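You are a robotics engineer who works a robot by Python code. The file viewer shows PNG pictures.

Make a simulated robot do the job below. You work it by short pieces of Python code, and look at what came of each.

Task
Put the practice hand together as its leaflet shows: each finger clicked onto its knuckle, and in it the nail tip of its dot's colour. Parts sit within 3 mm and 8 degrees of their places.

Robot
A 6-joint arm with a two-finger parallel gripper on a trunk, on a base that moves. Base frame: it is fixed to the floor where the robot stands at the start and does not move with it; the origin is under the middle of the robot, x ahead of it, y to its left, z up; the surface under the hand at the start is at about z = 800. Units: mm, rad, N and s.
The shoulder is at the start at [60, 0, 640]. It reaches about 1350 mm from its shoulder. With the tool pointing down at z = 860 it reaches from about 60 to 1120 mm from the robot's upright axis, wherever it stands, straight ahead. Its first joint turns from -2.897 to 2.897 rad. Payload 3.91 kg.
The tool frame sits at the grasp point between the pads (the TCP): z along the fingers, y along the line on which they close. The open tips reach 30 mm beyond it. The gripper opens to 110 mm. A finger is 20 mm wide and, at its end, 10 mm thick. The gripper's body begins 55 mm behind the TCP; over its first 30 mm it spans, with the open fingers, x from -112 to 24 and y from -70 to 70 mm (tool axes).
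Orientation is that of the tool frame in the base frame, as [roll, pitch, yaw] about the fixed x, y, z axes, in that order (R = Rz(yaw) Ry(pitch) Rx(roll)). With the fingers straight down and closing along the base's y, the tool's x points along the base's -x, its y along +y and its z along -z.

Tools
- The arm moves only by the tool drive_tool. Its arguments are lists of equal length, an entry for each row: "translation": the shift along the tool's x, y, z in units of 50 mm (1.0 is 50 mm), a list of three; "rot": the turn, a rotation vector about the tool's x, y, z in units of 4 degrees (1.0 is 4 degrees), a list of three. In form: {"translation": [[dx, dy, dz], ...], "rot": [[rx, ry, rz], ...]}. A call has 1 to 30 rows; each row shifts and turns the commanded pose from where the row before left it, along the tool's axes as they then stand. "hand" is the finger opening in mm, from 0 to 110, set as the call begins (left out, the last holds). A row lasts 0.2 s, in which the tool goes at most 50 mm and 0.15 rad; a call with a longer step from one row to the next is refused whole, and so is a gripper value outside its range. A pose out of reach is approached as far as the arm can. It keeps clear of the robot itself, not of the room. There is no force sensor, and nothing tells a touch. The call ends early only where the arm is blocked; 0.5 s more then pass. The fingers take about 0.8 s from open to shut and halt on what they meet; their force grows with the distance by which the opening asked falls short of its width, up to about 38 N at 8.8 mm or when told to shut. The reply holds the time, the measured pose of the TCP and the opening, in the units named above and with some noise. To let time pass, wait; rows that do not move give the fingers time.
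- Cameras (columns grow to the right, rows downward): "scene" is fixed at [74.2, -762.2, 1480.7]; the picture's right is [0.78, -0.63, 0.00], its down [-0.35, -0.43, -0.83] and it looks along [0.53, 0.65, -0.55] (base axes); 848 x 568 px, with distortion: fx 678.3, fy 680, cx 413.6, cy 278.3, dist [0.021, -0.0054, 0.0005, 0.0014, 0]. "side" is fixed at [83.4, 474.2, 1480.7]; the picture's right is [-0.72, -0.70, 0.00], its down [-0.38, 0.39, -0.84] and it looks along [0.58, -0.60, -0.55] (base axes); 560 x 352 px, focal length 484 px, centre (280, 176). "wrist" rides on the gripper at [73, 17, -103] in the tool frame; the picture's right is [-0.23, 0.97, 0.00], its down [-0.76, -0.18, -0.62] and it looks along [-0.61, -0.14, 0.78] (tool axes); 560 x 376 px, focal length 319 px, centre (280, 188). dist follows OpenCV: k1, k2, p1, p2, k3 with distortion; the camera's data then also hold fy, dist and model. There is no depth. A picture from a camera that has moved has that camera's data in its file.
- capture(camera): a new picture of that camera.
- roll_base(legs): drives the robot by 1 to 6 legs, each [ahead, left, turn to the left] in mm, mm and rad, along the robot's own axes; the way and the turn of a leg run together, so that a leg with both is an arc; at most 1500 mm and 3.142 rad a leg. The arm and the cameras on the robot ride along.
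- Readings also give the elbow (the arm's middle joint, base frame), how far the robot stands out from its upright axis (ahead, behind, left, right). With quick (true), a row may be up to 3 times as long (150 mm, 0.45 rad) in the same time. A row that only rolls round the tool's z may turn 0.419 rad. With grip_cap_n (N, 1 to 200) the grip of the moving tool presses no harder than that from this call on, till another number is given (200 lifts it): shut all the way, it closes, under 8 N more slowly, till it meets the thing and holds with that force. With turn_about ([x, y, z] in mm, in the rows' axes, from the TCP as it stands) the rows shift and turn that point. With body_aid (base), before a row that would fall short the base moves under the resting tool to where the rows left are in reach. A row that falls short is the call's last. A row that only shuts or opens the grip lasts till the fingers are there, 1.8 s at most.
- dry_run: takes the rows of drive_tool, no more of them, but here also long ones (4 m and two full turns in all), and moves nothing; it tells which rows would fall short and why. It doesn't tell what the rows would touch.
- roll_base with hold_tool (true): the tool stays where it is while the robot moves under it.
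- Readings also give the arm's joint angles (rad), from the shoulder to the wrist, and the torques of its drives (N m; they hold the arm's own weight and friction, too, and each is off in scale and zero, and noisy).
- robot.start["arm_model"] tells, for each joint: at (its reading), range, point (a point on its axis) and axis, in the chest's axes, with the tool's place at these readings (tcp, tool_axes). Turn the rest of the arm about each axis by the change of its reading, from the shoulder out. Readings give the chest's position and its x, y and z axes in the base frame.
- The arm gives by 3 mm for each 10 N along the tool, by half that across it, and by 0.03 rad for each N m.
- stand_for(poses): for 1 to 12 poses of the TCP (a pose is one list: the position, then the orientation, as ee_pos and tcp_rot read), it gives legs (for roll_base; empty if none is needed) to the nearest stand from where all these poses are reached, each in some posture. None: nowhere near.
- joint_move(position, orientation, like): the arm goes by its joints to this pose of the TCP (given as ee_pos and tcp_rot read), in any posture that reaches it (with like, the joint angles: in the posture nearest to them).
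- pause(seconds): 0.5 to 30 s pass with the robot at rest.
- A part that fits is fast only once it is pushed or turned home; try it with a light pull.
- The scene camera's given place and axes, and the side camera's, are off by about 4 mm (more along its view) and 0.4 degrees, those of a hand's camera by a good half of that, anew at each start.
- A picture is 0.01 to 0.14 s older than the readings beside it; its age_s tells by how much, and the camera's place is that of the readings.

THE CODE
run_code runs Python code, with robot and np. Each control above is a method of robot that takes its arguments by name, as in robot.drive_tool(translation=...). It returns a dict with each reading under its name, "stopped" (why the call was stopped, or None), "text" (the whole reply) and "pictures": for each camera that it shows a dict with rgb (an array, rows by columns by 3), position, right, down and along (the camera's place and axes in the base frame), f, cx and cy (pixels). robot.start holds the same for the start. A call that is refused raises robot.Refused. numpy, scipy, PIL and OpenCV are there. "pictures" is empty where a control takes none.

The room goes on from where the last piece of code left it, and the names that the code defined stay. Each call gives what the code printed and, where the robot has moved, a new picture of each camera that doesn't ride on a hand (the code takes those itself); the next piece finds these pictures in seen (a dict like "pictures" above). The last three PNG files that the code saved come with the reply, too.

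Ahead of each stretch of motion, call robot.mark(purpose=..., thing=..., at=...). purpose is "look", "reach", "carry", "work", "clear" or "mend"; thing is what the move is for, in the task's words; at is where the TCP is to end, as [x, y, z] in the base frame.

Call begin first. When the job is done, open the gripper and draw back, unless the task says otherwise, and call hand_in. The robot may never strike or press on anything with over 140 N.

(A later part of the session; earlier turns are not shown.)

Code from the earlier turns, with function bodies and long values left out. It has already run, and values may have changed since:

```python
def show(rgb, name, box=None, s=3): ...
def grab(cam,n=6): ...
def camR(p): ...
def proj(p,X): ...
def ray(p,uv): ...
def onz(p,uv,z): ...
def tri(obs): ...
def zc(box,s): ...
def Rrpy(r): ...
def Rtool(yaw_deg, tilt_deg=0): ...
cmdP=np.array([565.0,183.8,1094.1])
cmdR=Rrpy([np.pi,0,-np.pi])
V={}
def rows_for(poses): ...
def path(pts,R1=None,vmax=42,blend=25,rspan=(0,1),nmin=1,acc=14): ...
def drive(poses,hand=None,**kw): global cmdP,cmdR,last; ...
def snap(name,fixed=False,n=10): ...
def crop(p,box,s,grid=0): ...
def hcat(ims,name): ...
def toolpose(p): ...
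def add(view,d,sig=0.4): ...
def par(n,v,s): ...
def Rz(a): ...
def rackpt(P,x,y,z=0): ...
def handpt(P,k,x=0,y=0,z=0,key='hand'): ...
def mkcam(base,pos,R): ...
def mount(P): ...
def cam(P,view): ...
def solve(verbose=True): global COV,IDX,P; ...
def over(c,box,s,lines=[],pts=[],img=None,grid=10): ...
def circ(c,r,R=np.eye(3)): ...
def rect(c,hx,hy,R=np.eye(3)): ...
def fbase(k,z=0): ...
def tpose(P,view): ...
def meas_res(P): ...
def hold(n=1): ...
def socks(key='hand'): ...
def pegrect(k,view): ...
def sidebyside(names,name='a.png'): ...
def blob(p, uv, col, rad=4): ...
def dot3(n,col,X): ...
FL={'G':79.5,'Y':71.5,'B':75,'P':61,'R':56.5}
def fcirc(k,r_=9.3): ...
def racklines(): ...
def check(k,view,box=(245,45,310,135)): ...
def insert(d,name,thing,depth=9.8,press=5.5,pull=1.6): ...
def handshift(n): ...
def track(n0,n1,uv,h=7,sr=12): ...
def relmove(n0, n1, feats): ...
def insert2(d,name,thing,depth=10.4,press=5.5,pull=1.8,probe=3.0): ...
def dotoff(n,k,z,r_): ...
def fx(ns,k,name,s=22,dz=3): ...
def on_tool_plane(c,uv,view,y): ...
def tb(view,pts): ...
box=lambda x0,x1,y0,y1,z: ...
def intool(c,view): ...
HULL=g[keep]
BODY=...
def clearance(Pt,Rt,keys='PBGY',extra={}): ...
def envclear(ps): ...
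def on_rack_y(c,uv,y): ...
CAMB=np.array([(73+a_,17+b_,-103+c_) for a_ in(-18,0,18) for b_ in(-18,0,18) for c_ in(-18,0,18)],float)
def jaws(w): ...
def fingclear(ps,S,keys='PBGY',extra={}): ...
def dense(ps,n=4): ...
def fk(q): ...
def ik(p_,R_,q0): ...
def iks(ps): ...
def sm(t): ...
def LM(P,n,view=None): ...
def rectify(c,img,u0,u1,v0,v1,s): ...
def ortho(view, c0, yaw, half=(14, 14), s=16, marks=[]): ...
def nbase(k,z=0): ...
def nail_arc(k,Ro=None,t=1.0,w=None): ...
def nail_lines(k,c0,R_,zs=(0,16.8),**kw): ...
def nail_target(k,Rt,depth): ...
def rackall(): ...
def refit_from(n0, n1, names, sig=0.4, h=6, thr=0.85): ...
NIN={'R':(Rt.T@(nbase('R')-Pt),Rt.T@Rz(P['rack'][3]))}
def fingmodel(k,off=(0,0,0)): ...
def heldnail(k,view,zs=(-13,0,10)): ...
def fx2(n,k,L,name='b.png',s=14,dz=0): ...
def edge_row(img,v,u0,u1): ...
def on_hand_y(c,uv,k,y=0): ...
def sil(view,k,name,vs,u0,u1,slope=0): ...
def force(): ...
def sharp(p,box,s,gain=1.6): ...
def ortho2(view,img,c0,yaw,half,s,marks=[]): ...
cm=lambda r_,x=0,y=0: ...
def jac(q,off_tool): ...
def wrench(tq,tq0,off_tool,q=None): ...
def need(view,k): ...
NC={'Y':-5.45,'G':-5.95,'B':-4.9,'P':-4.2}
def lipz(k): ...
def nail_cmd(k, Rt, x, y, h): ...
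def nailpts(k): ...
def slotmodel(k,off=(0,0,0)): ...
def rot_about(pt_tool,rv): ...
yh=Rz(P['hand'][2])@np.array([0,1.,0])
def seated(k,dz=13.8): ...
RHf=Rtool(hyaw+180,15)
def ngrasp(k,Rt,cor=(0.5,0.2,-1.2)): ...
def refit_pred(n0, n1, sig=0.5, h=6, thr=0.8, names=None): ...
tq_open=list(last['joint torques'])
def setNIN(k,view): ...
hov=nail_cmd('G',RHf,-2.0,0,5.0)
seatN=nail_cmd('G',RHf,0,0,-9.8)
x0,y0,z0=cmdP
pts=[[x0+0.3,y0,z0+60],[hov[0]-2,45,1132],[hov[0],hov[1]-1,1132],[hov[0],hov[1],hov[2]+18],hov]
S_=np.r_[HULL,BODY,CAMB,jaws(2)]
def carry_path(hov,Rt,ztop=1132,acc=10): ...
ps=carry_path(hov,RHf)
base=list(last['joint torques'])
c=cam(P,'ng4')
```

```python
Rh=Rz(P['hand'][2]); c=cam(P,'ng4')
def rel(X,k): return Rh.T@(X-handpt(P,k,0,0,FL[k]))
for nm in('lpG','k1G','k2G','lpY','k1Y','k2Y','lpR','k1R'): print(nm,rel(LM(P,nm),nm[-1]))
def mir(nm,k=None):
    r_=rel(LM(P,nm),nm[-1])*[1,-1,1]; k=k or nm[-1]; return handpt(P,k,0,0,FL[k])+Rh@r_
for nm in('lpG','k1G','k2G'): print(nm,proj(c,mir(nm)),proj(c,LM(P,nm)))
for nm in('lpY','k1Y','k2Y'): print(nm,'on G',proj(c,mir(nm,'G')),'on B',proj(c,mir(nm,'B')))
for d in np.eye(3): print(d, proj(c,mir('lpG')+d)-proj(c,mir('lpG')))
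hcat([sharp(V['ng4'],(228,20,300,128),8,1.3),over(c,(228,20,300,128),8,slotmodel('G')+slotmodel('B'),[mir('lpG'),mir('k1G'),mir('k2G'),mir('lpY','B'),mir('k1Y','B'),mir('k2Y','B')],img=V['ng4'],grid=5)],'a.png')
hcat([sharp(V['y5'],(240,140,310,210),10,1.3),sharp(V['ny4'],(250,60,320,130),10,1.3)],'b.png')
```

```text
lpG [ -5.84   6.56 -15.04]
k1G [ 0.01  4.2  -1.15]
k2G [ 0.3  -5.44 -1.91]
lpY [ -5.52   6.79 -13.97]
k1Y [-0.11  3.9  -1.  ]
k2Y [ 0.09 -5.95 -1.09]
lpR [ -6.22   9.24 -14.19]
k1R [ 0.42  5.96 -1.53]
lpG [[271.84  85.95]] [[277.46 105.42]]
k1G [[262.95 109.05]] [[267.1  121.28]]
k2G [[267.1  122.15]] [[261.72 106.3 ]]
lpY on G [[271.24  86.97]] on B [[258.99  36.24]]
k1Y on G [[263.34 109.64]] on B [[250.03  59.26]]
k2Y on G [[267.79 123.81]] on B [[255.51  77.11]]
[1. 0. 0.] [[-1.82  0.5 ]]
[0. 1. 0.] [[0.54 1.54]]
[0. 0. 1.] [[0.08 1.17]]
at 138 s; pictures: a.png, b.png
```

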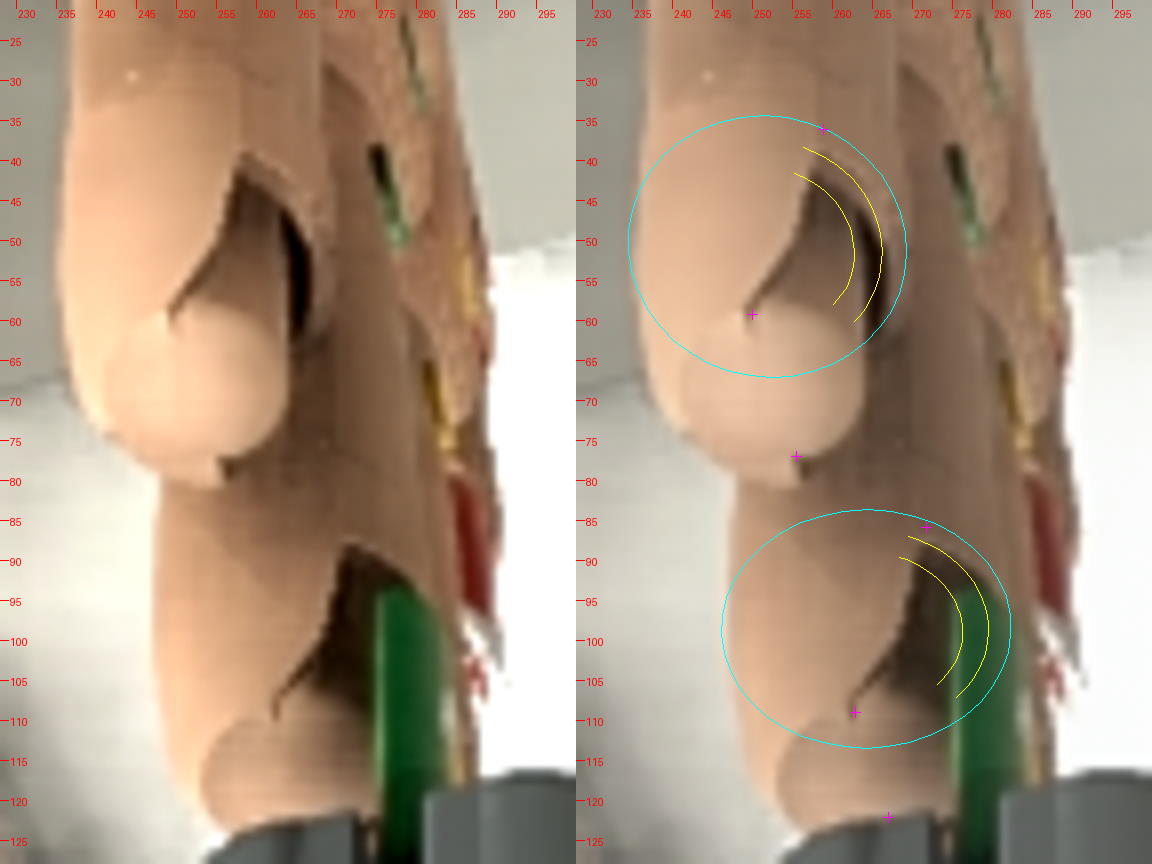

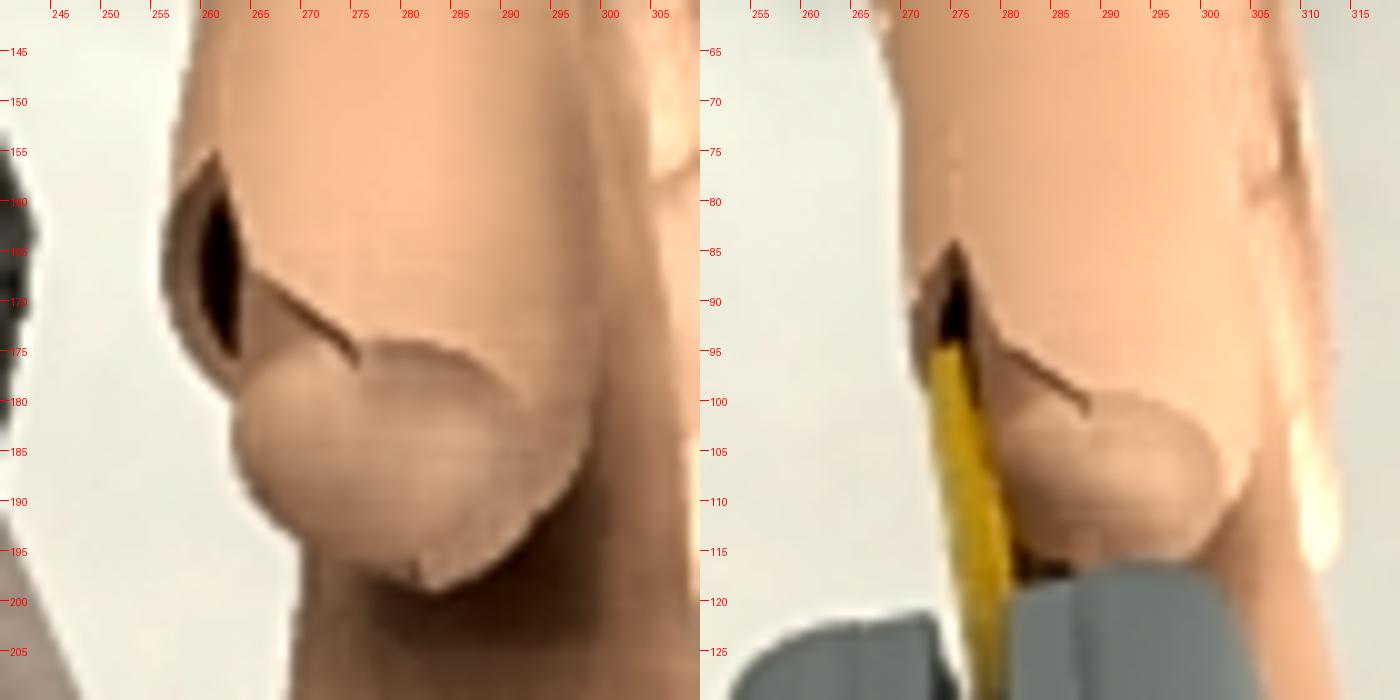

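```python
drive(path([cmdP+Rh@np.array([2.0,2.0,-2.5])],nmin=2))
snap('ng5',True)
ob=NIN['G'][0]+NIN['G'][1]@np.array([0,0,-13.])
print(wrench(last['joint torques'],base,ob)[0])
for uv in[(262.3,109),(258.3,41),(249.5,60),(255.5,78)]: q,s_=track('ng4','ng5',uv,5); print(uv,q-np.array(uv),s_)
c=cam(P,'ng5')
fx2('ng5','G',heldnail('G','ng5')+slotmodel('G'),'b.png',14,-6)
hcat([over(c,(245,72,299,128),13,heldnail('G','ng5')+slotmodel('G'),img=V['ng5'],grid=5),sharp(V['ng5'],(245,72,299,128),13,1.8)],'a.png')
```

```text
n 2 t 138.3 stop None cmd [ 548.37  138.6  1091.74] meas [545.8, 138.5, 1094.7] err [-2.57 -0.1   2.96] rot err deg [0.18 0.02 0.18] w 2.2 tq [-0.3, -16.19, -0.33, -19.62, 0.47, -0.04, -0.02]
cam in tool (meas) [  74.28   17.11 -103.87]  (cmd) [  74.11   19.32 -106.58] along [-60.75 -14.28  78.14]
[-0.12  0.12 -0.12]
(262.3, 109) [2.83 0.  ] 0.971
(258.3, 41) [ 2.33 -0.33] 0.946
(249.5, 60) [ 2.17 -0.17] 0.977
(255.5, 78) [ 2.5  -0.17] 0.975
at 138 s; pictures: scene, side, b.png, a.png
```

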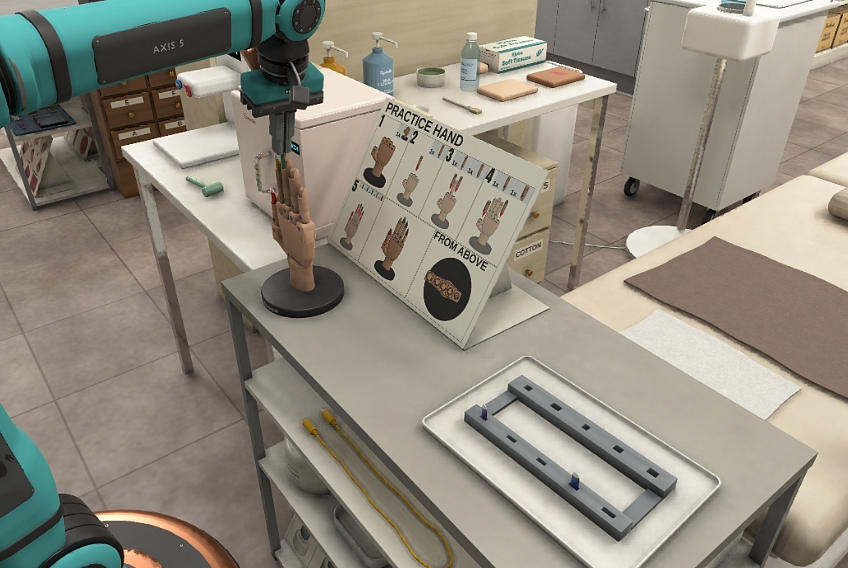

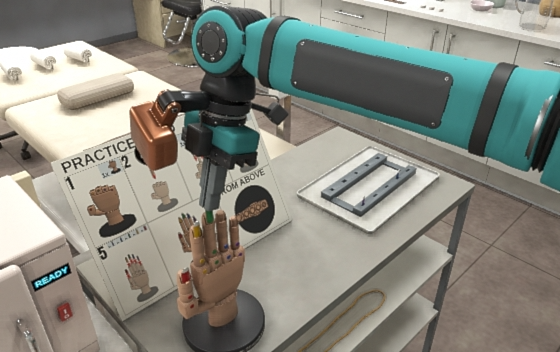

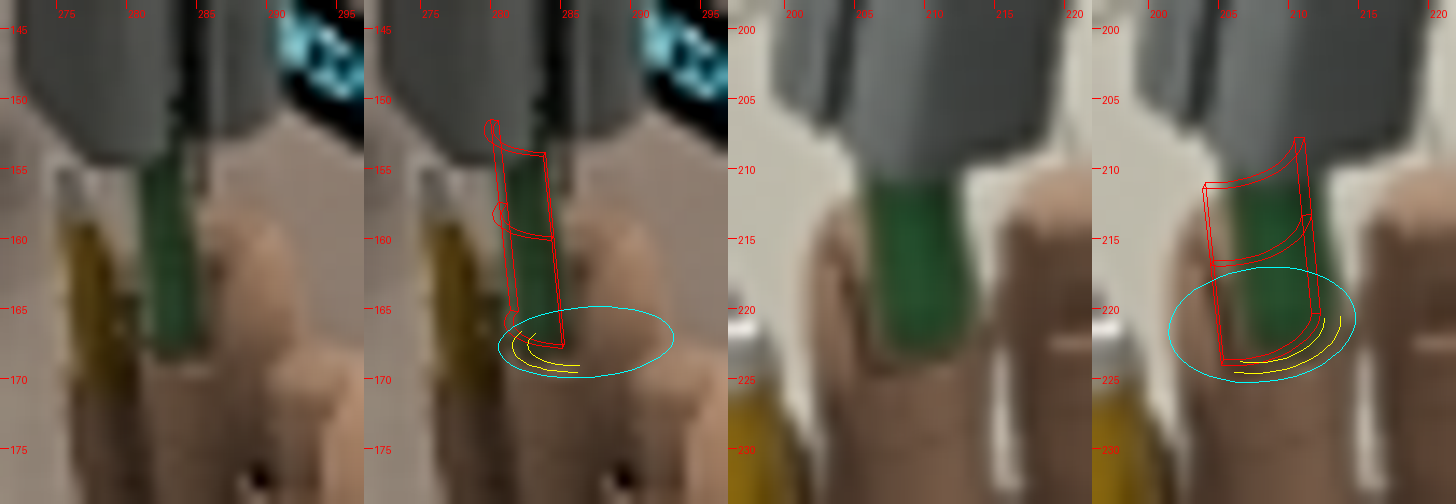

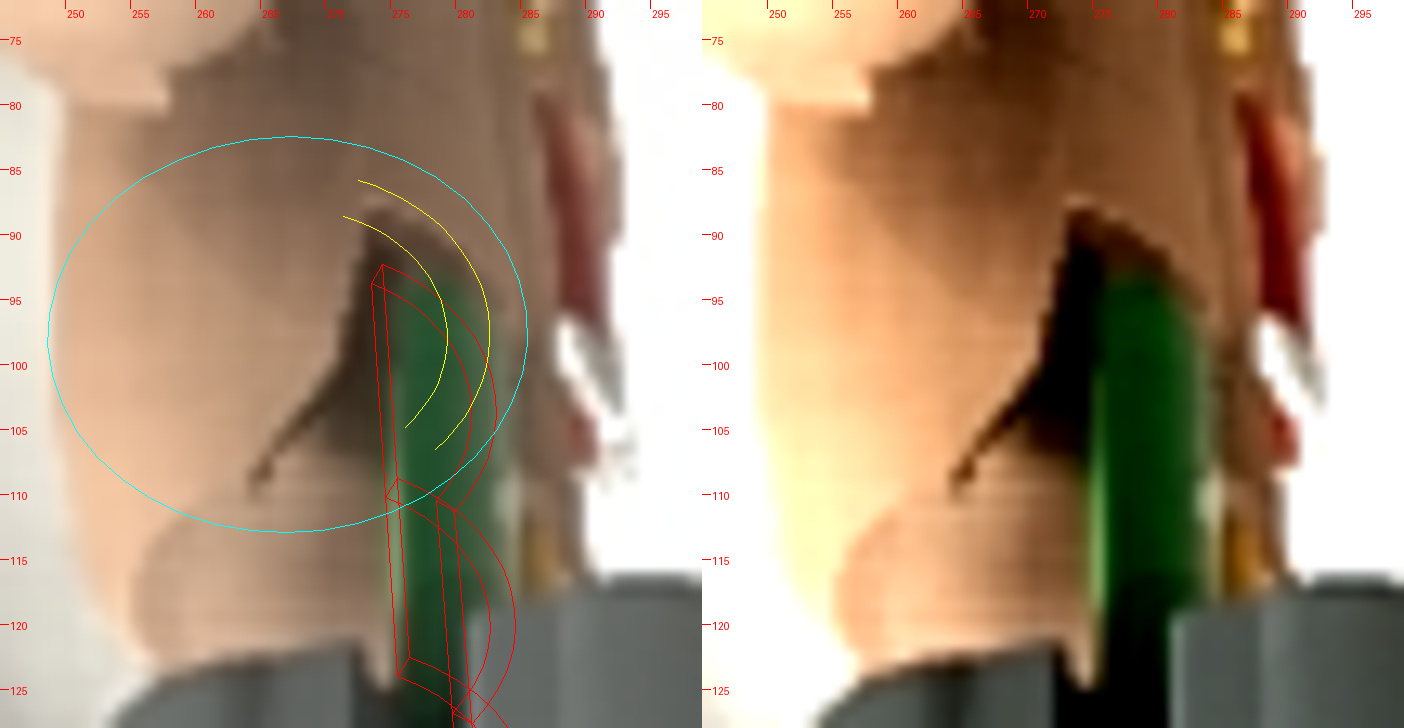

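```python
def nail_center(view,k,cv,zs):
    # colour-weighted centre column of the nail against the model of a seated nail
    c_=cam(P,cv); I=V[view+('_s' if cv=='S' else '_d')]['rgb'].astype(float); out=[]
    for z in zs:
        L=nail_lines(k,handpt(P,k,NC[k],0,FL[k]+z),Rz(P['hand'][2]),(0,))[0]; uv=proj(c_,L); u0=(uv[:,0].min()+uv[:,0].max())/2; v0=int(uv[:,1].mean())
        us=np.arange(int(u0)-(6 if cv=='D' else 4),int(u0)+(7 if cv=='D' else 5)); row=I[v0,us]; r,g,b=row.T; s=row.sum(1)+30
        f={'G':(g-r)/s,'Y':((r+g)/2-b)/s,'B':(b-r)/s,'P':((r+b)/2-g)/s,'R':(r-g)/s}[k]
        lo=np.sort(f)[1]; w=np.clip((f-lo)/(f.max()-lo)-0.35,0,0.5)
        out.append(round(float((w*(us+.5)).sum()/w.sum()-u0),2))
    return out
zs=(2,0,-2,-4,-6,-8,-10)
for v,k in(('ny10','Y'),('ny7','Y'),('ny6','Y'),('ny4','Y'),('ng4','G'),('ng5','G')):
    print(v,'D',nail_center(v,k,'D',zs),'S',nail_center(v,k,'S',zs))
for cv in 'DS':
    X=handpt(P,'G',NC['G'],0,FL['G']); print(cv,[ (proj(cam(P,cv),X+Rh@d)-proj(cam(P,cv),X))[0].round(2) for d in np.eye(3)])
hcat([crop(V['ng5_d'],(186,202,230,246),16,5),crop(V['ny10_d'],(186,202,230,246),16,5)],'a.png')
```

```text
ny10 D [0.19, 0.06, -0.02, -0.01, -0.11, -0.24, -0.36] S [0.12, 0.19, -0.04, 0.54, 0.17, 0.4, 0.59]
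ny7 D [2.01, 1.41, 1.08, 0.47, 0.32, 0.3, 0.23] S [0.25, 0.22, 0.28, 0.93, 1.09, 1.11, 0.54]
ny6 D [0.72, 0.51, 0.42, 0.35, 0.3, 0.18, -0.08] S [0.17, 0.05, 0.07, 0.88, 0.71, 0.58, 0.6]
ny4 D [1.68, 1.57, 1.52, 1.4, 1.4, 1.34, 1.38] S [0.17, 0.06, 0.03, 0.9, 1.01, 0.86, 0.82]
ng4 D [1.75, 1.74, 1.76, 1.7, 1.7, 1.57, 1.37] S [-0.64, -0.68, -0.52, -0.58, -0.69, -0.88, -1.02]
ng5 D [0.34, 0.41, 0.36, 0.4, 0.36, 0.3, 0.22] S [-0.31, -0.35, -0.17, -0.21, -0.23, -0.37, -0.42]
D [array([-0.41, -0.31]), array([-0.56,  0.29]), array([-0.05, -0.55])]
S [array([ 0.58, -0.15]), array([-0.29, -0.21]), array([-0.07, -0.6 ])]
at 138 s; pictures: a.png
```

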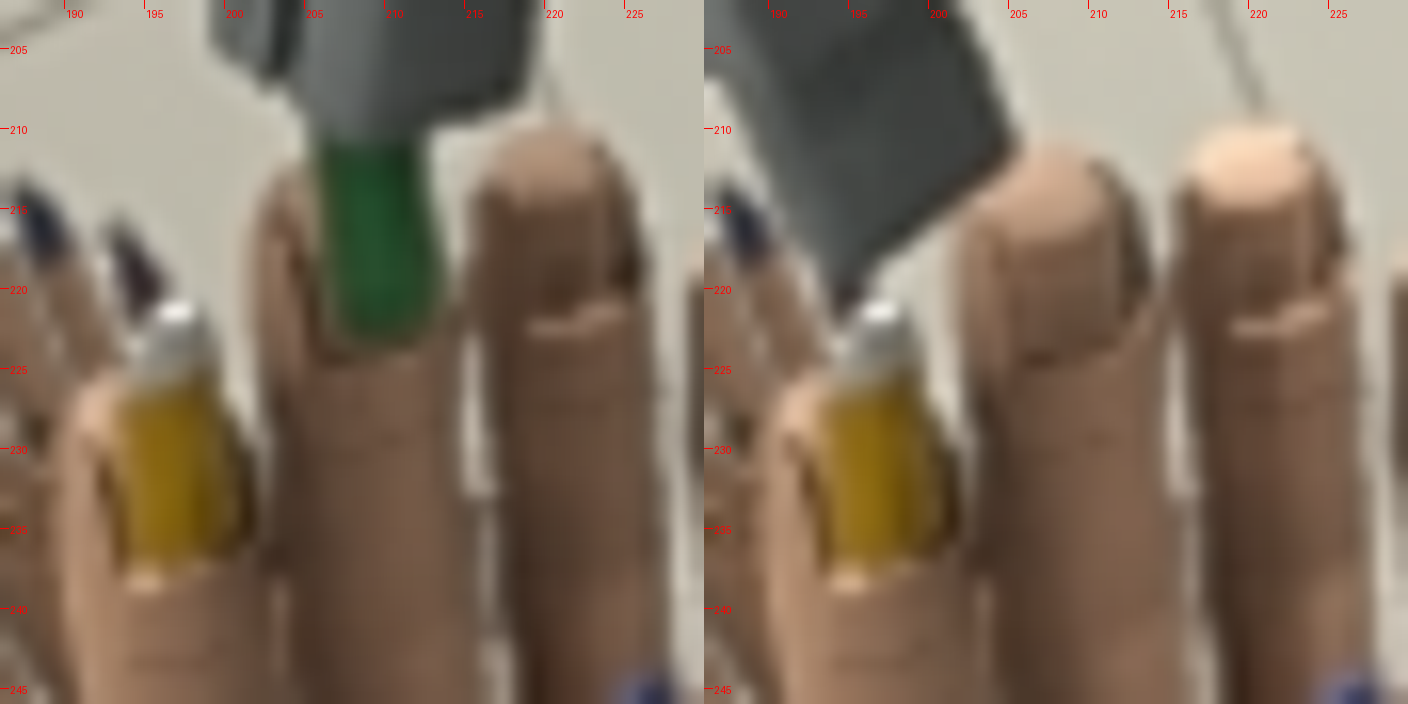

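```python
base2=list(last['joint torques'])
robot.mark(purpose='work',thing='green nail tip into the middle finger',at=[float(x) for x in cmdP+[0.9,0.2,-11.3]])
drive([(cmdP+Rh@np.array([0.9,0.25,-0.2]),cmdR),(cmdP+Rh@np.array([0.95,0.3,-0.6]),cmdR),(cmdP+Rh@np.array([0.95,0.3,-3.6]),cmdR)])
snap('ng6',True)
print(wrench(last['joint torques'],base,ob)[0],wrench(last['joint torques'],base2,ob)[0])
for uv in[(265,109),(260.6,40.7),(251.7,60),(258,78)]: q,s_=track('ng5','ng6',uv,5); print(uv,q-np.array(uv),s_)
print('D',nail_center('ng6','G','D',zs),'S',nail_center('ng6','G','S',zs))
c=cam(P,'ng6')
fx2('ng6','G',heldnail('G','ng6')+slotmodel('G'),'b.png',14,-6)
hcat([over(c,(245,72,299,128),13,heldnail('G','ng6')+slotmodel('G'),img=V['ng6'],grid=5),sharp(V['ng6'],(245,72,299,128),13,1.8)],'a.png')
```

```text
n 3 t 139.1 stop None cmd [ 549.34  138.86 1088.14] meas [547.7, 137.3, 1091.2] err [-1.64 -1.56  3.06] rot err deg [0.36 0.02 0.07] w 2.2 tq [0.91, -13.41, -0.29, -17.36, -0.05, -0.22, -0.05]
cam in tool (meas) [  71.34   15.54 -104.1 ]  (cmd) [  72.78   16.94 -107.05] along [-60.68 -14.01  78.24]
[-1.29  1.14  4.28] [-1.16  1.02  4.4 ]
(265, 109) [1.83 0.83] 0.977
(260.6, 40.7) [2.   0.17] 0.972
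(251.7, 60) [2.  0.5] 0.952
(258, 78) [1.5  0.67] 0.976
D [-0.35, -0.29, -0.2, -0.21, -0.32, -0.43, -0.53] S [0.41, 0.26, 0.31, 0.21, 0.08, -0.06, -0.16]
at 139 s; pictures: scene, side, b.png, a.png
```

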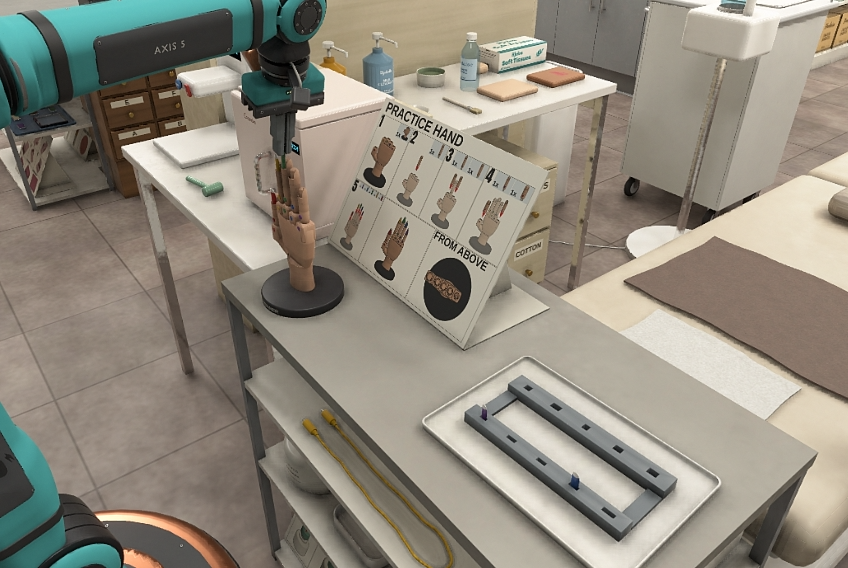

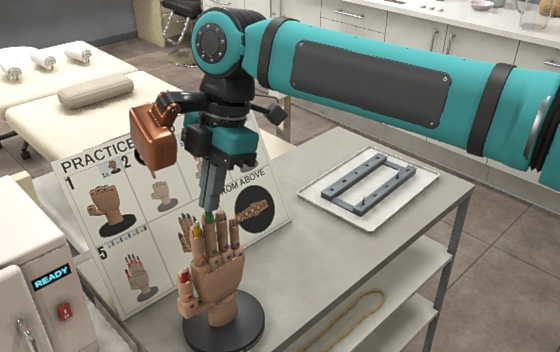

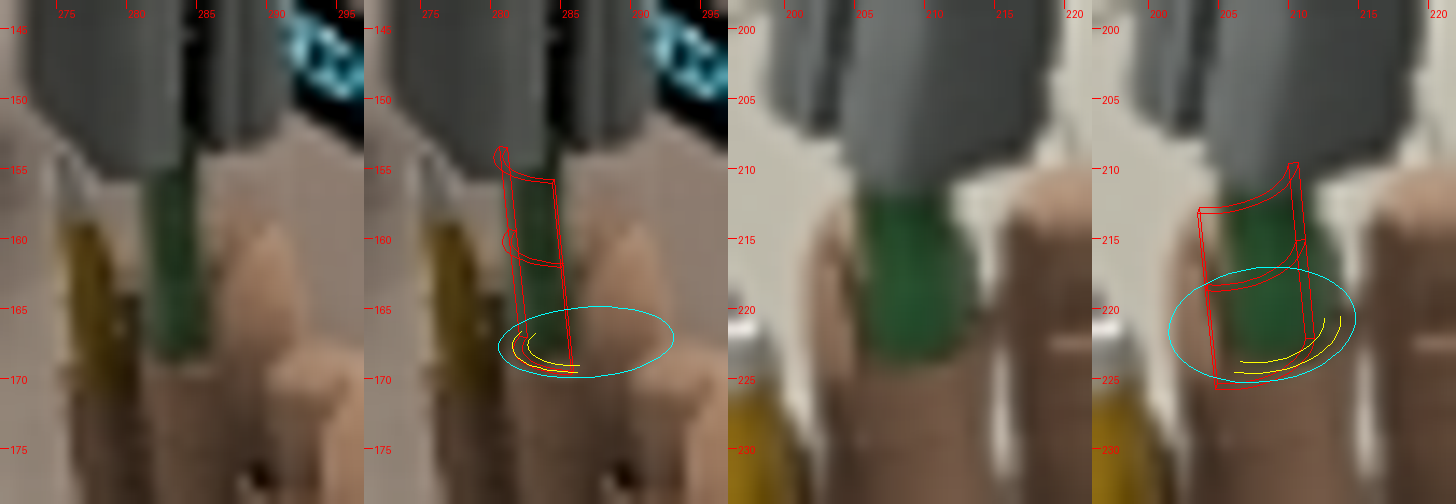

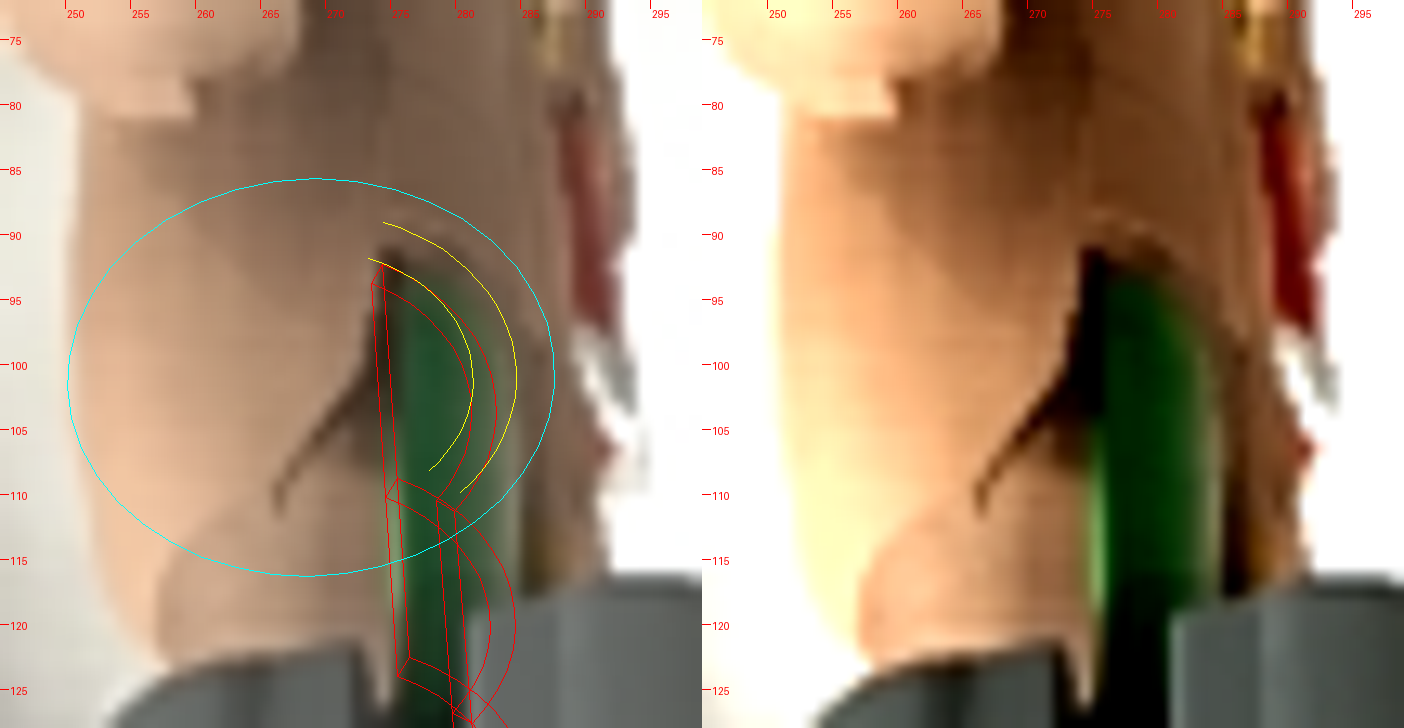

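```python
def enh(view,box,s,lo=None,hi=None,ch=None):
    I=V[view]['rgb'].astype(np.float32); B=I[box[1]:box[3],box[0]:box[2]]
    if ch is not None: I=np.repeat(I[...,ch:ch+1],3,2); B=I[box[1]:box[3],box[0]:box[2]]
    lo=np.percentile(B,0.5) if lo is None else lo; hi=np.percentile(B,90) if hi is None else hi
    return crop({'rgb':(np.clip((I-lo)/(hi-lo),0,1)*255).astype(np.uint8)},box,s,5)
snap('ng6b',False,30)
bx=(266,82,294,122)
hcat([enh('ng5',bx,18,20,140),enh('ng6b',bx,18,20,140),enh('ng6b',bx,18,30,140,0)],'a.png')
hcat([enh('ng6b',(245,28,277,72),18,10,220),enh('ny7',(262,86,290,126),18,10,255)],'b.png')
np.set_printoptions(linewidth=220)
for v in(92,94,96,98,100,102,104,108,112): print(v,V['ng6b']['rgb'][v,272:292,0].astype(int),(V['ng6b']['rgb'][v,272:292,1].astype(int)-V['ng6b']['rgb'][v,272:292,0]))
```

```text
cam in tool (meas) [  71.34   15.54 -104.1 ]  (cmd) [  72.78   16.94 -107.05] along [-60.68 -14.01  78.24]
92 [141 138  82  53  73  80  85  87  89 103 118 120 123 132 127 137 152 111 106 135] [-31 -28 -22 -17 -14 -13 -13 -14 -16 -20 -23 -25 -26 -28 -29 -30 -39 -51 -56 -46]
94 [147 135  65  50  59  57  59  67  80  93 103 110 114 131 130 135 150 112 108 115] [-31 -26 -17  -4   9  16  15   9   1  -8 -16 -20 -24 -26 -28 -30 -39 -52 -58 -50]
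96 [152 101  49  48  47  38  42  51  67  81  92 101 111 129 136 130 141 136 118 105] [-30 -24 -14   3  21  30  30  26  18   8  -3 -12 -20 -24 -27 -28 -31 -37 -43 -41]
98 [147  77  42  42  45  38  35  42  56  73  87  98 101 106 114 121 133 178 175 158] [-28 -21 -10   6  26  37  39  34  27  18   7  -4 -14 -19 -23 -24 -21 -16 -14 -16]
100 [120  63  45  42  46  36  33  39  50  64  78 101 102 103 103 117 120 154 230 171] [-25 -18  -8   9  28  40  41  37  30  23  14   2  -9 -17 -21 -22 -21 -14  -7  -5]
102 [ 67  65  59  44  45  37  35  41  51  63  77  99 103  98 105 117 122 130 191 223] [-19 -15  -7  10  29  40  41  36  31  25  17   5  -7 -16 -21 -24 -24 -20 -13  -5]
104 [ 79  74  68  58  42  35  35  42  53  66  79 100 116 101 101 116 124 121 137 237] [-18 -14  -4  14  32  41  41  37  31  24  17   5  -6 -15 -21 -23 -26 -26 -25 -19]
108 [124 112  98  86  41  31  33  39  49  63  76  98 119  93  93 112 116 115 130 186] [-25 -19  -3  20  38  44  42  38  33  26  18   8  -4 -13 -19 -23 -25 -25 -27 -23]
112 [143 135 125 118  47  30  34  39  50  62  75  99 123  76  81 104 121 131 135 199] [-28 -22  -3  23  40  43  42  38  33  26  18   9  -3 -12 -18 -22 -24 -25 -21 -13]
at 139 s; pictures: a.png, b.png
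```

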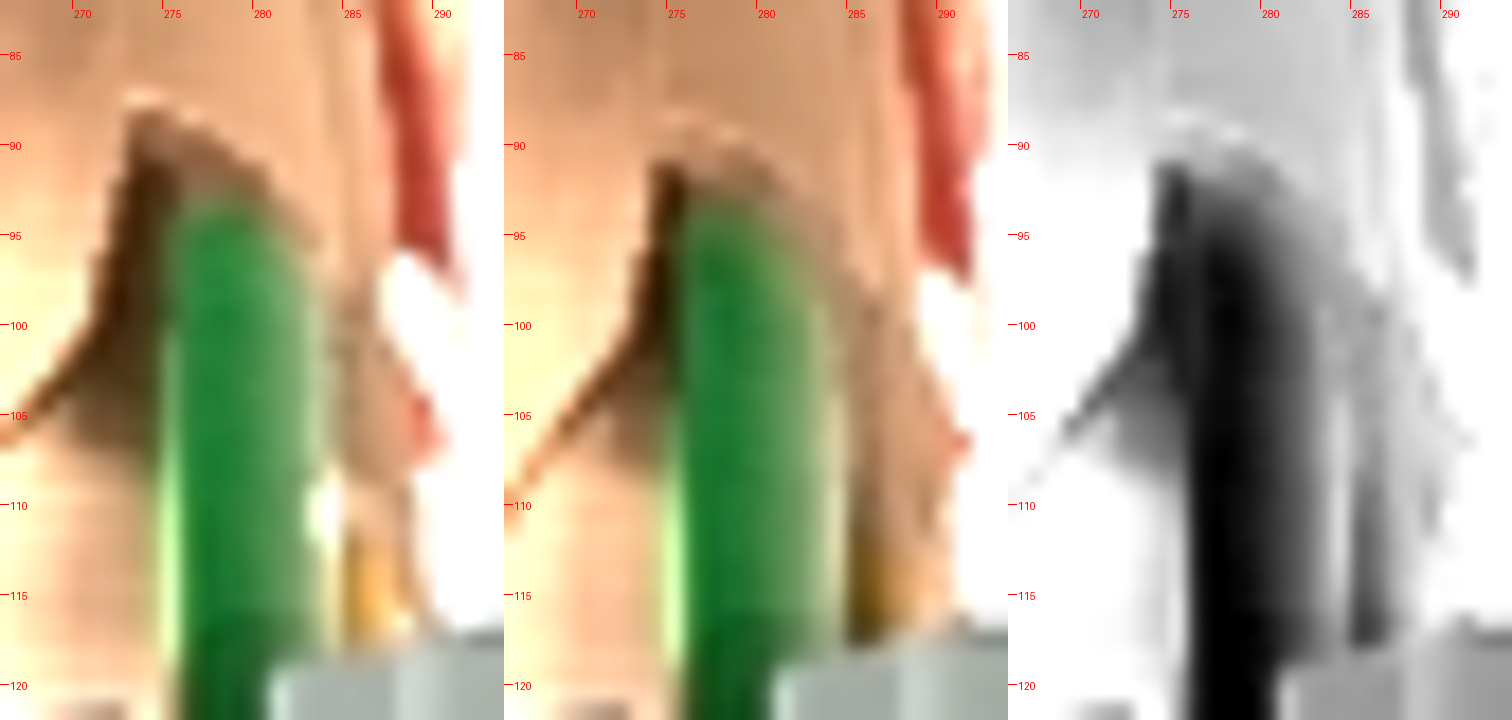

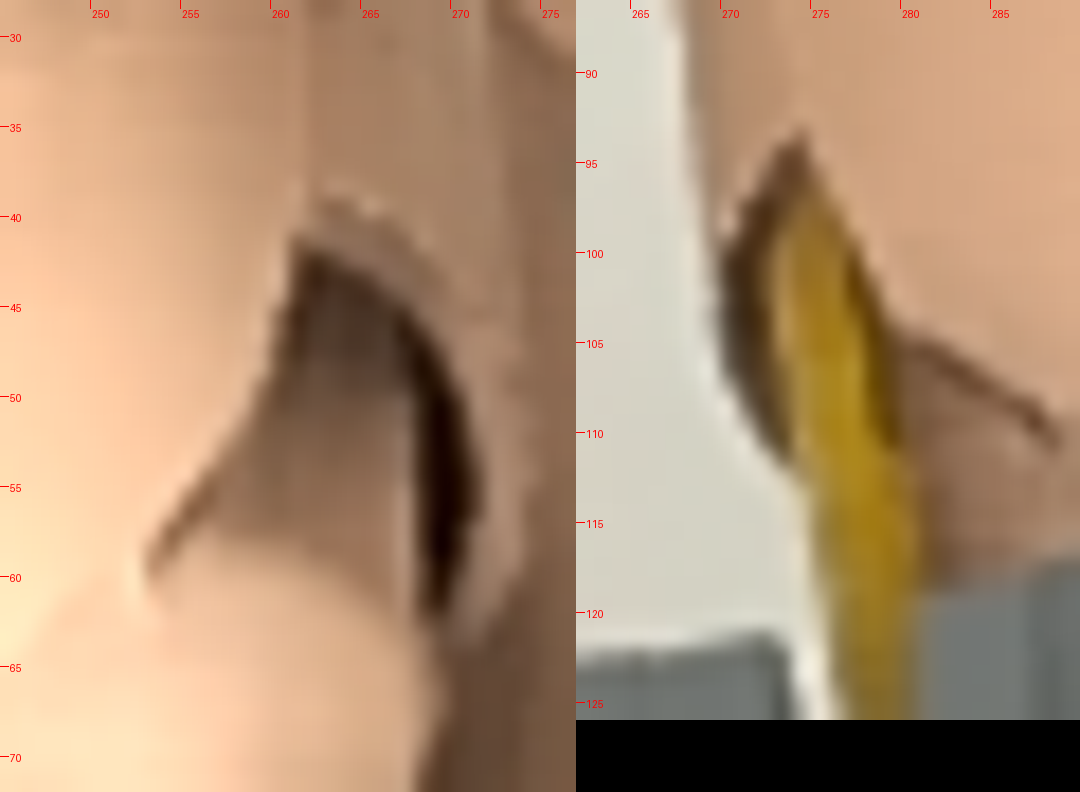

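```python
robot.mark(purpose='mend',thing='green nail tip resting on the lip',at=[float(x) for x in cmdP+[0,0.8,0]])
drive([(cmdP+Rh@np.array([0.1,0.5,2.5]),cmdR),(cmdP+Rh@np.array([0.15,0.85,2.4]),cmdR),(cmdP+Rh@np.array([0.1,0.85,0.0]),cmdR)])
snap('ng7',True,20)
print(wrench(last['joint torques'],base,ob)[0],wrench(last['joint torques'],base2,ob)[0])
for uv in[(266.8,110),(262.6,41),(253.7,60.5),(259.5,78.7)]: q,s_=track('ng6','ng7',uv,5); print(uv,q-np.array(uv),s_)
print('D',nail_center('ng7','G','D',zs),'S',nail_center('ng7','G','S',zs))
hcat([enh('ng6b',bx,18,20,140),enh('ng7',bx,18,20,140),enh('ng7',bx,18,30,140,0)],'a.png')
```

```text
n 3 t 139.9 stop None cmd [ 549.48  139.7  1088.14] meas [548.1, 137.4, 1091.1] err [-1.38 -2.3   2.96] rot err deg [0.36 0.13 0.1 ] w 2.2 tq [0.66, -11.76, -0.25, -16.5, 0.12, -0.73, -0.1]
cam in tool (meas) [  71.28   15.65 -104.26]  (cmd) [  73.46   16.54 -107.33] along [-60.62 -14.09  78.27]
[-3.08 -0.28  6.3 ] [-2.96 -0.4   6.42]
(266.8, 110) [0.67 0.  ] 0.976
(262.6, 41) [ 0.67 -0.33] 0.981
(253.7, 60.5) [0.5  0.17] 0.974
(259.5, 78.7) [ 0.5  -0.17] 0.991
D [-0.35, -0.35, -0.32, -0.28, -0.39, -0.5, -0.65] S [0.43, 0.32, 0.25, 0.19, 0.01, -0.23, -0.36]
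at 140 s; pictures: scene, side, a.png
```

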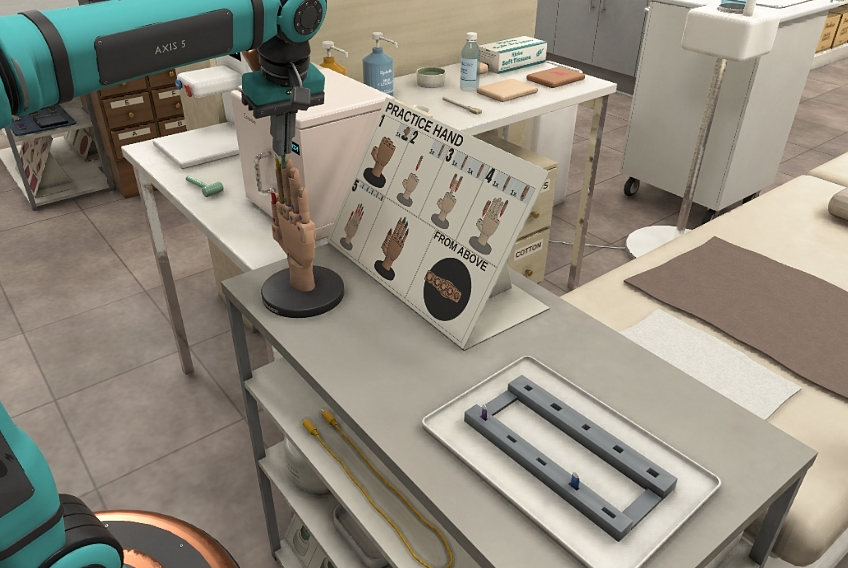

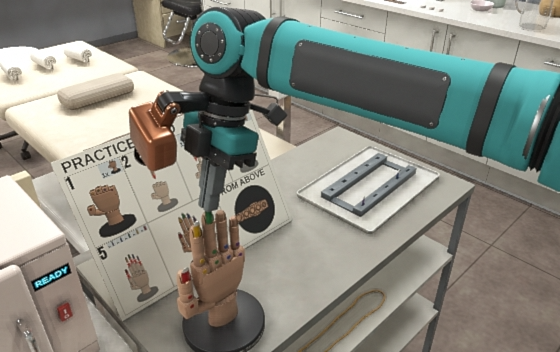

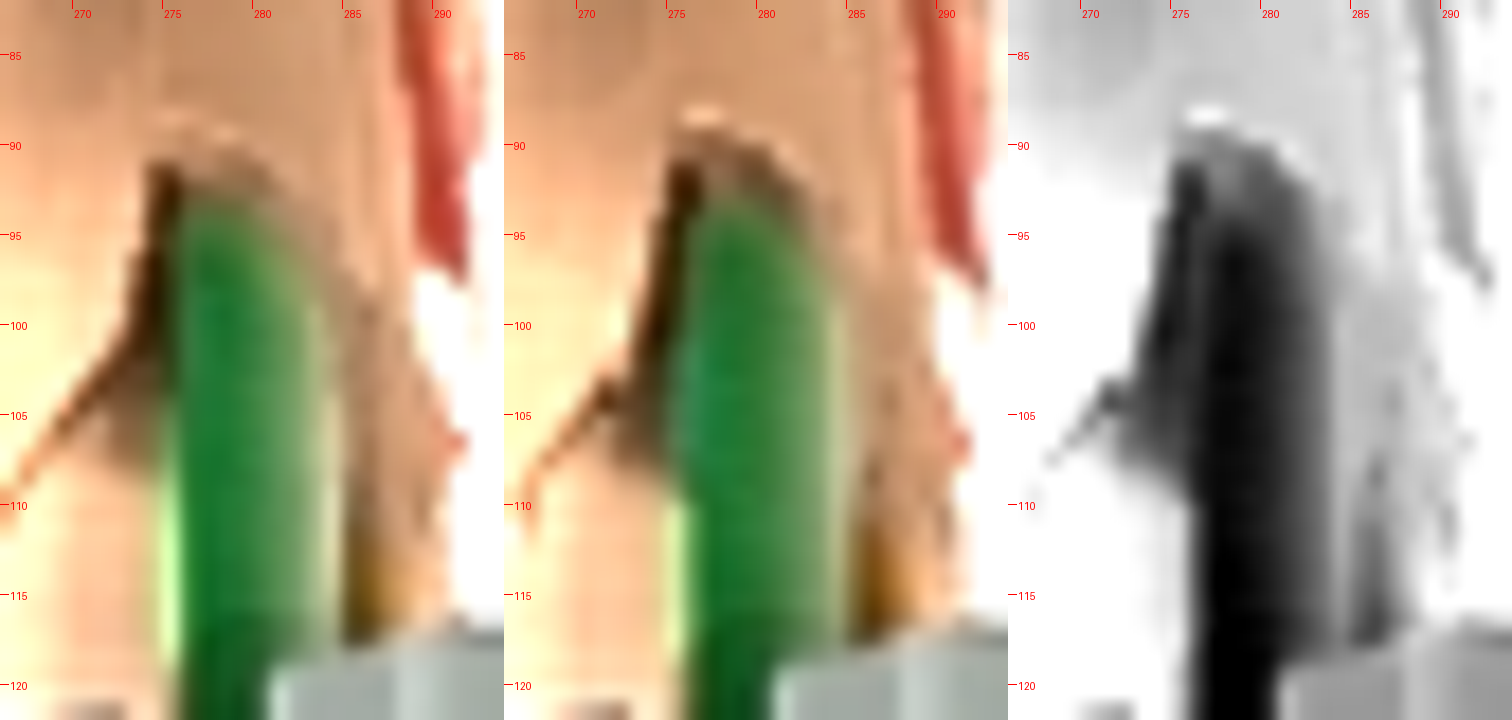

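```python
p1,R1=rot_about(ob,np.radians(-1.5)*yh)
p1=p1+Rh@np.array([-0.45,0.1,3.4]); print(p1-cmdP)
robot.mark(purpose='mend',thing='green nail tip resting on the lip',at=[float(x) for x in p1])
drive(path([p1],R1,nmin=2))
snap('ng8',True,20)
print(wrench(last['joint torques'],base,ob)[0],wrench(last['joint torques'],base2,ob)[0])
for uv in[(267.4,110),(263.2,41),(254.2,60.5),(260,78.7)]: q,s_=track('ng7','ng8',uv,5); print(uv,q-np.array(uv),s_)
print('D',nail_center('ng8','G','D',zs),'S',nail_center('ng8','G','S',zs))
hcat([enh('ng5',bx,18,20,140),enh('ng8',bx,18,20,140),enh('ng8',bx,18,30,140,0)],'a.png')
```

```text
[-1.91  0.19  3.39]
n 2 t 140.7 stop None cmd [ 547.57  139.89 1091.53] meas [546.9, 137.4, 1093.2] err [-0.67 -2.49  1.67] rot err deg [-0.11 -0.19  0.18] w 2.2 tq [-0.46, -14.78, -0.48, -19.68, 0.5, -0.11, -0.06]
cam in tool (meas) [  71.67   16.29 -103.84]  (cmd) [  73.56   16.77 -106.2 ] along [-60.92 -14.07  78.04]
[-0.66 -0.32  0.74] [-0.54 -0.43  0.87]
(267.4, 110) [-1.   -1.83] 0.982
(263.2, 41) [-0.33 -1.5 ] 0.952
(254.2, 60.5) [-0.67 -2.17] 0.977
(260, 78.7) [-0.5 -2. ] 0.987
D [-0.66, -0.56, -0.52, -0.51, -0.52, -0.7, -0.82] S [-0.2, -0.18, -0.01, -0.05, -0.11, -0.25, -0.31]
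at 141 s; pictures: scene, side, a.png
```

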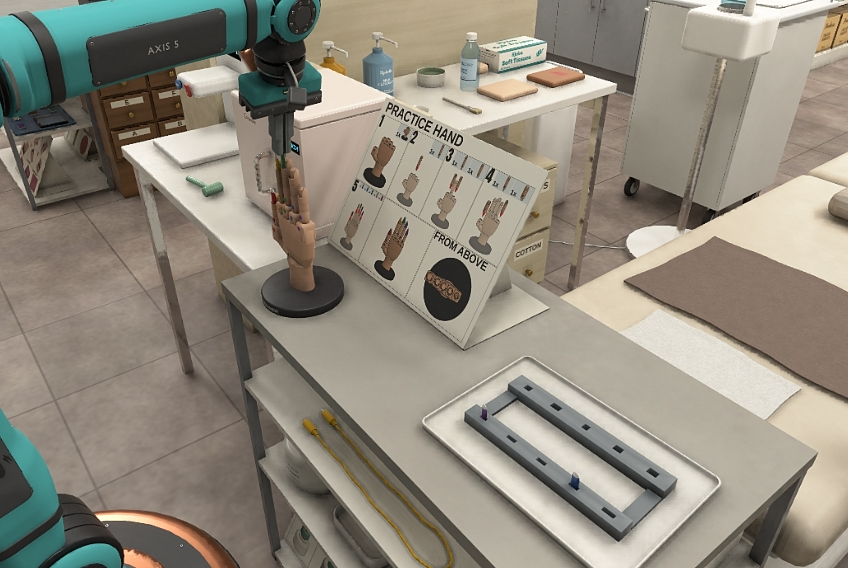

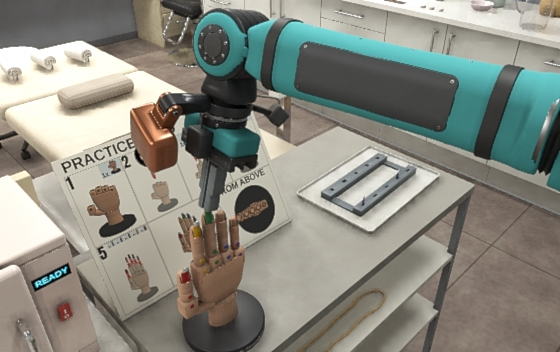

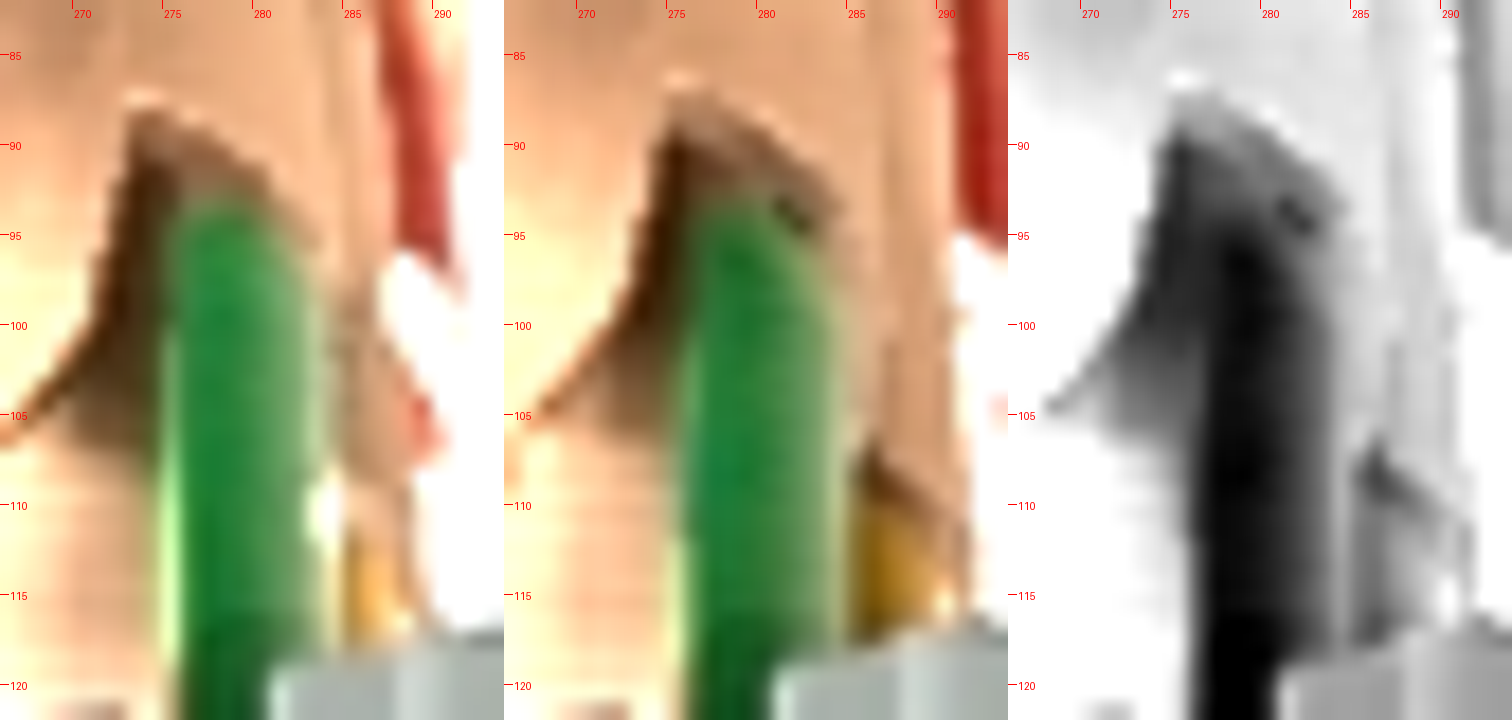

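```python
base3=list(last['joint torques'])
robot.mark(purpose='work',thing='green nail tip into the middle finger',at=[float(x) for x in cmdP+[0.1,0,-11]])
drive([(cmdP+Rh@np.array([0.15,0,-1.2]),cmdR),(cmdP+Rh@np.array([0.15,0,-3.2]),cmdR)])
snap('ng9',True,20)
print(wrench(last['joint torques'],base,ob)[0],wrench(last['joint torques'],base2,ob)[0])
for uv in[(266.4,108),(262.9,39.5),(253.5,58.4),(259.5,76.7)]: q,s_=track('ng8','ng9',uv,5); print(uv,q-np.array(uv),s_)
print('D',nail_center('ng9','G','D',zs),'S',nail_center('ng9','G','S',zs))
hcat([enh('ng8',bx,18,20,140),enh('ng9',bx,18,20,140),enh('ng9',bx,18,30,140,0)],'a.png')
```

```text
n 2 t 141.4 stop None cmd [ 547.72  139.89 1088.33] meas [546.0, 138.2, 1092.8] err [-1.72 -1.69  4.47] rot err deg [-0.11 -0.19  0.18] w 2.2 tq [-1.26, -12.18, -0.45, -16.87, 0.51, -0.19, -0.03]
cam in tool (meas) [  73.59   15.87 -102.37]  (cmd) [  74.03   17.36 -107.27] along [-60.85 -14.16  78.07]
[-1.07 -1.68  5.77] [-0.94 -1.8   5.9 ]
(266.4, 108) [0.33 0.5 ] 0.968
(262.9, 39.5) [0.17 0.83] 0.992
(253.5, 58.4) [0.17 0.5 ] 0.984
(259.5, 76.7) [0.   0.67] 0.992
D [-0.62, -0.55, -0.56, -0.51, -0.5, -0.59, -0.67] S [-0.12, -0.09, -0.02, -0.09, -0.15, -0.28, -0.29]
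at 141 s; pictures: scene, side, a.png
```

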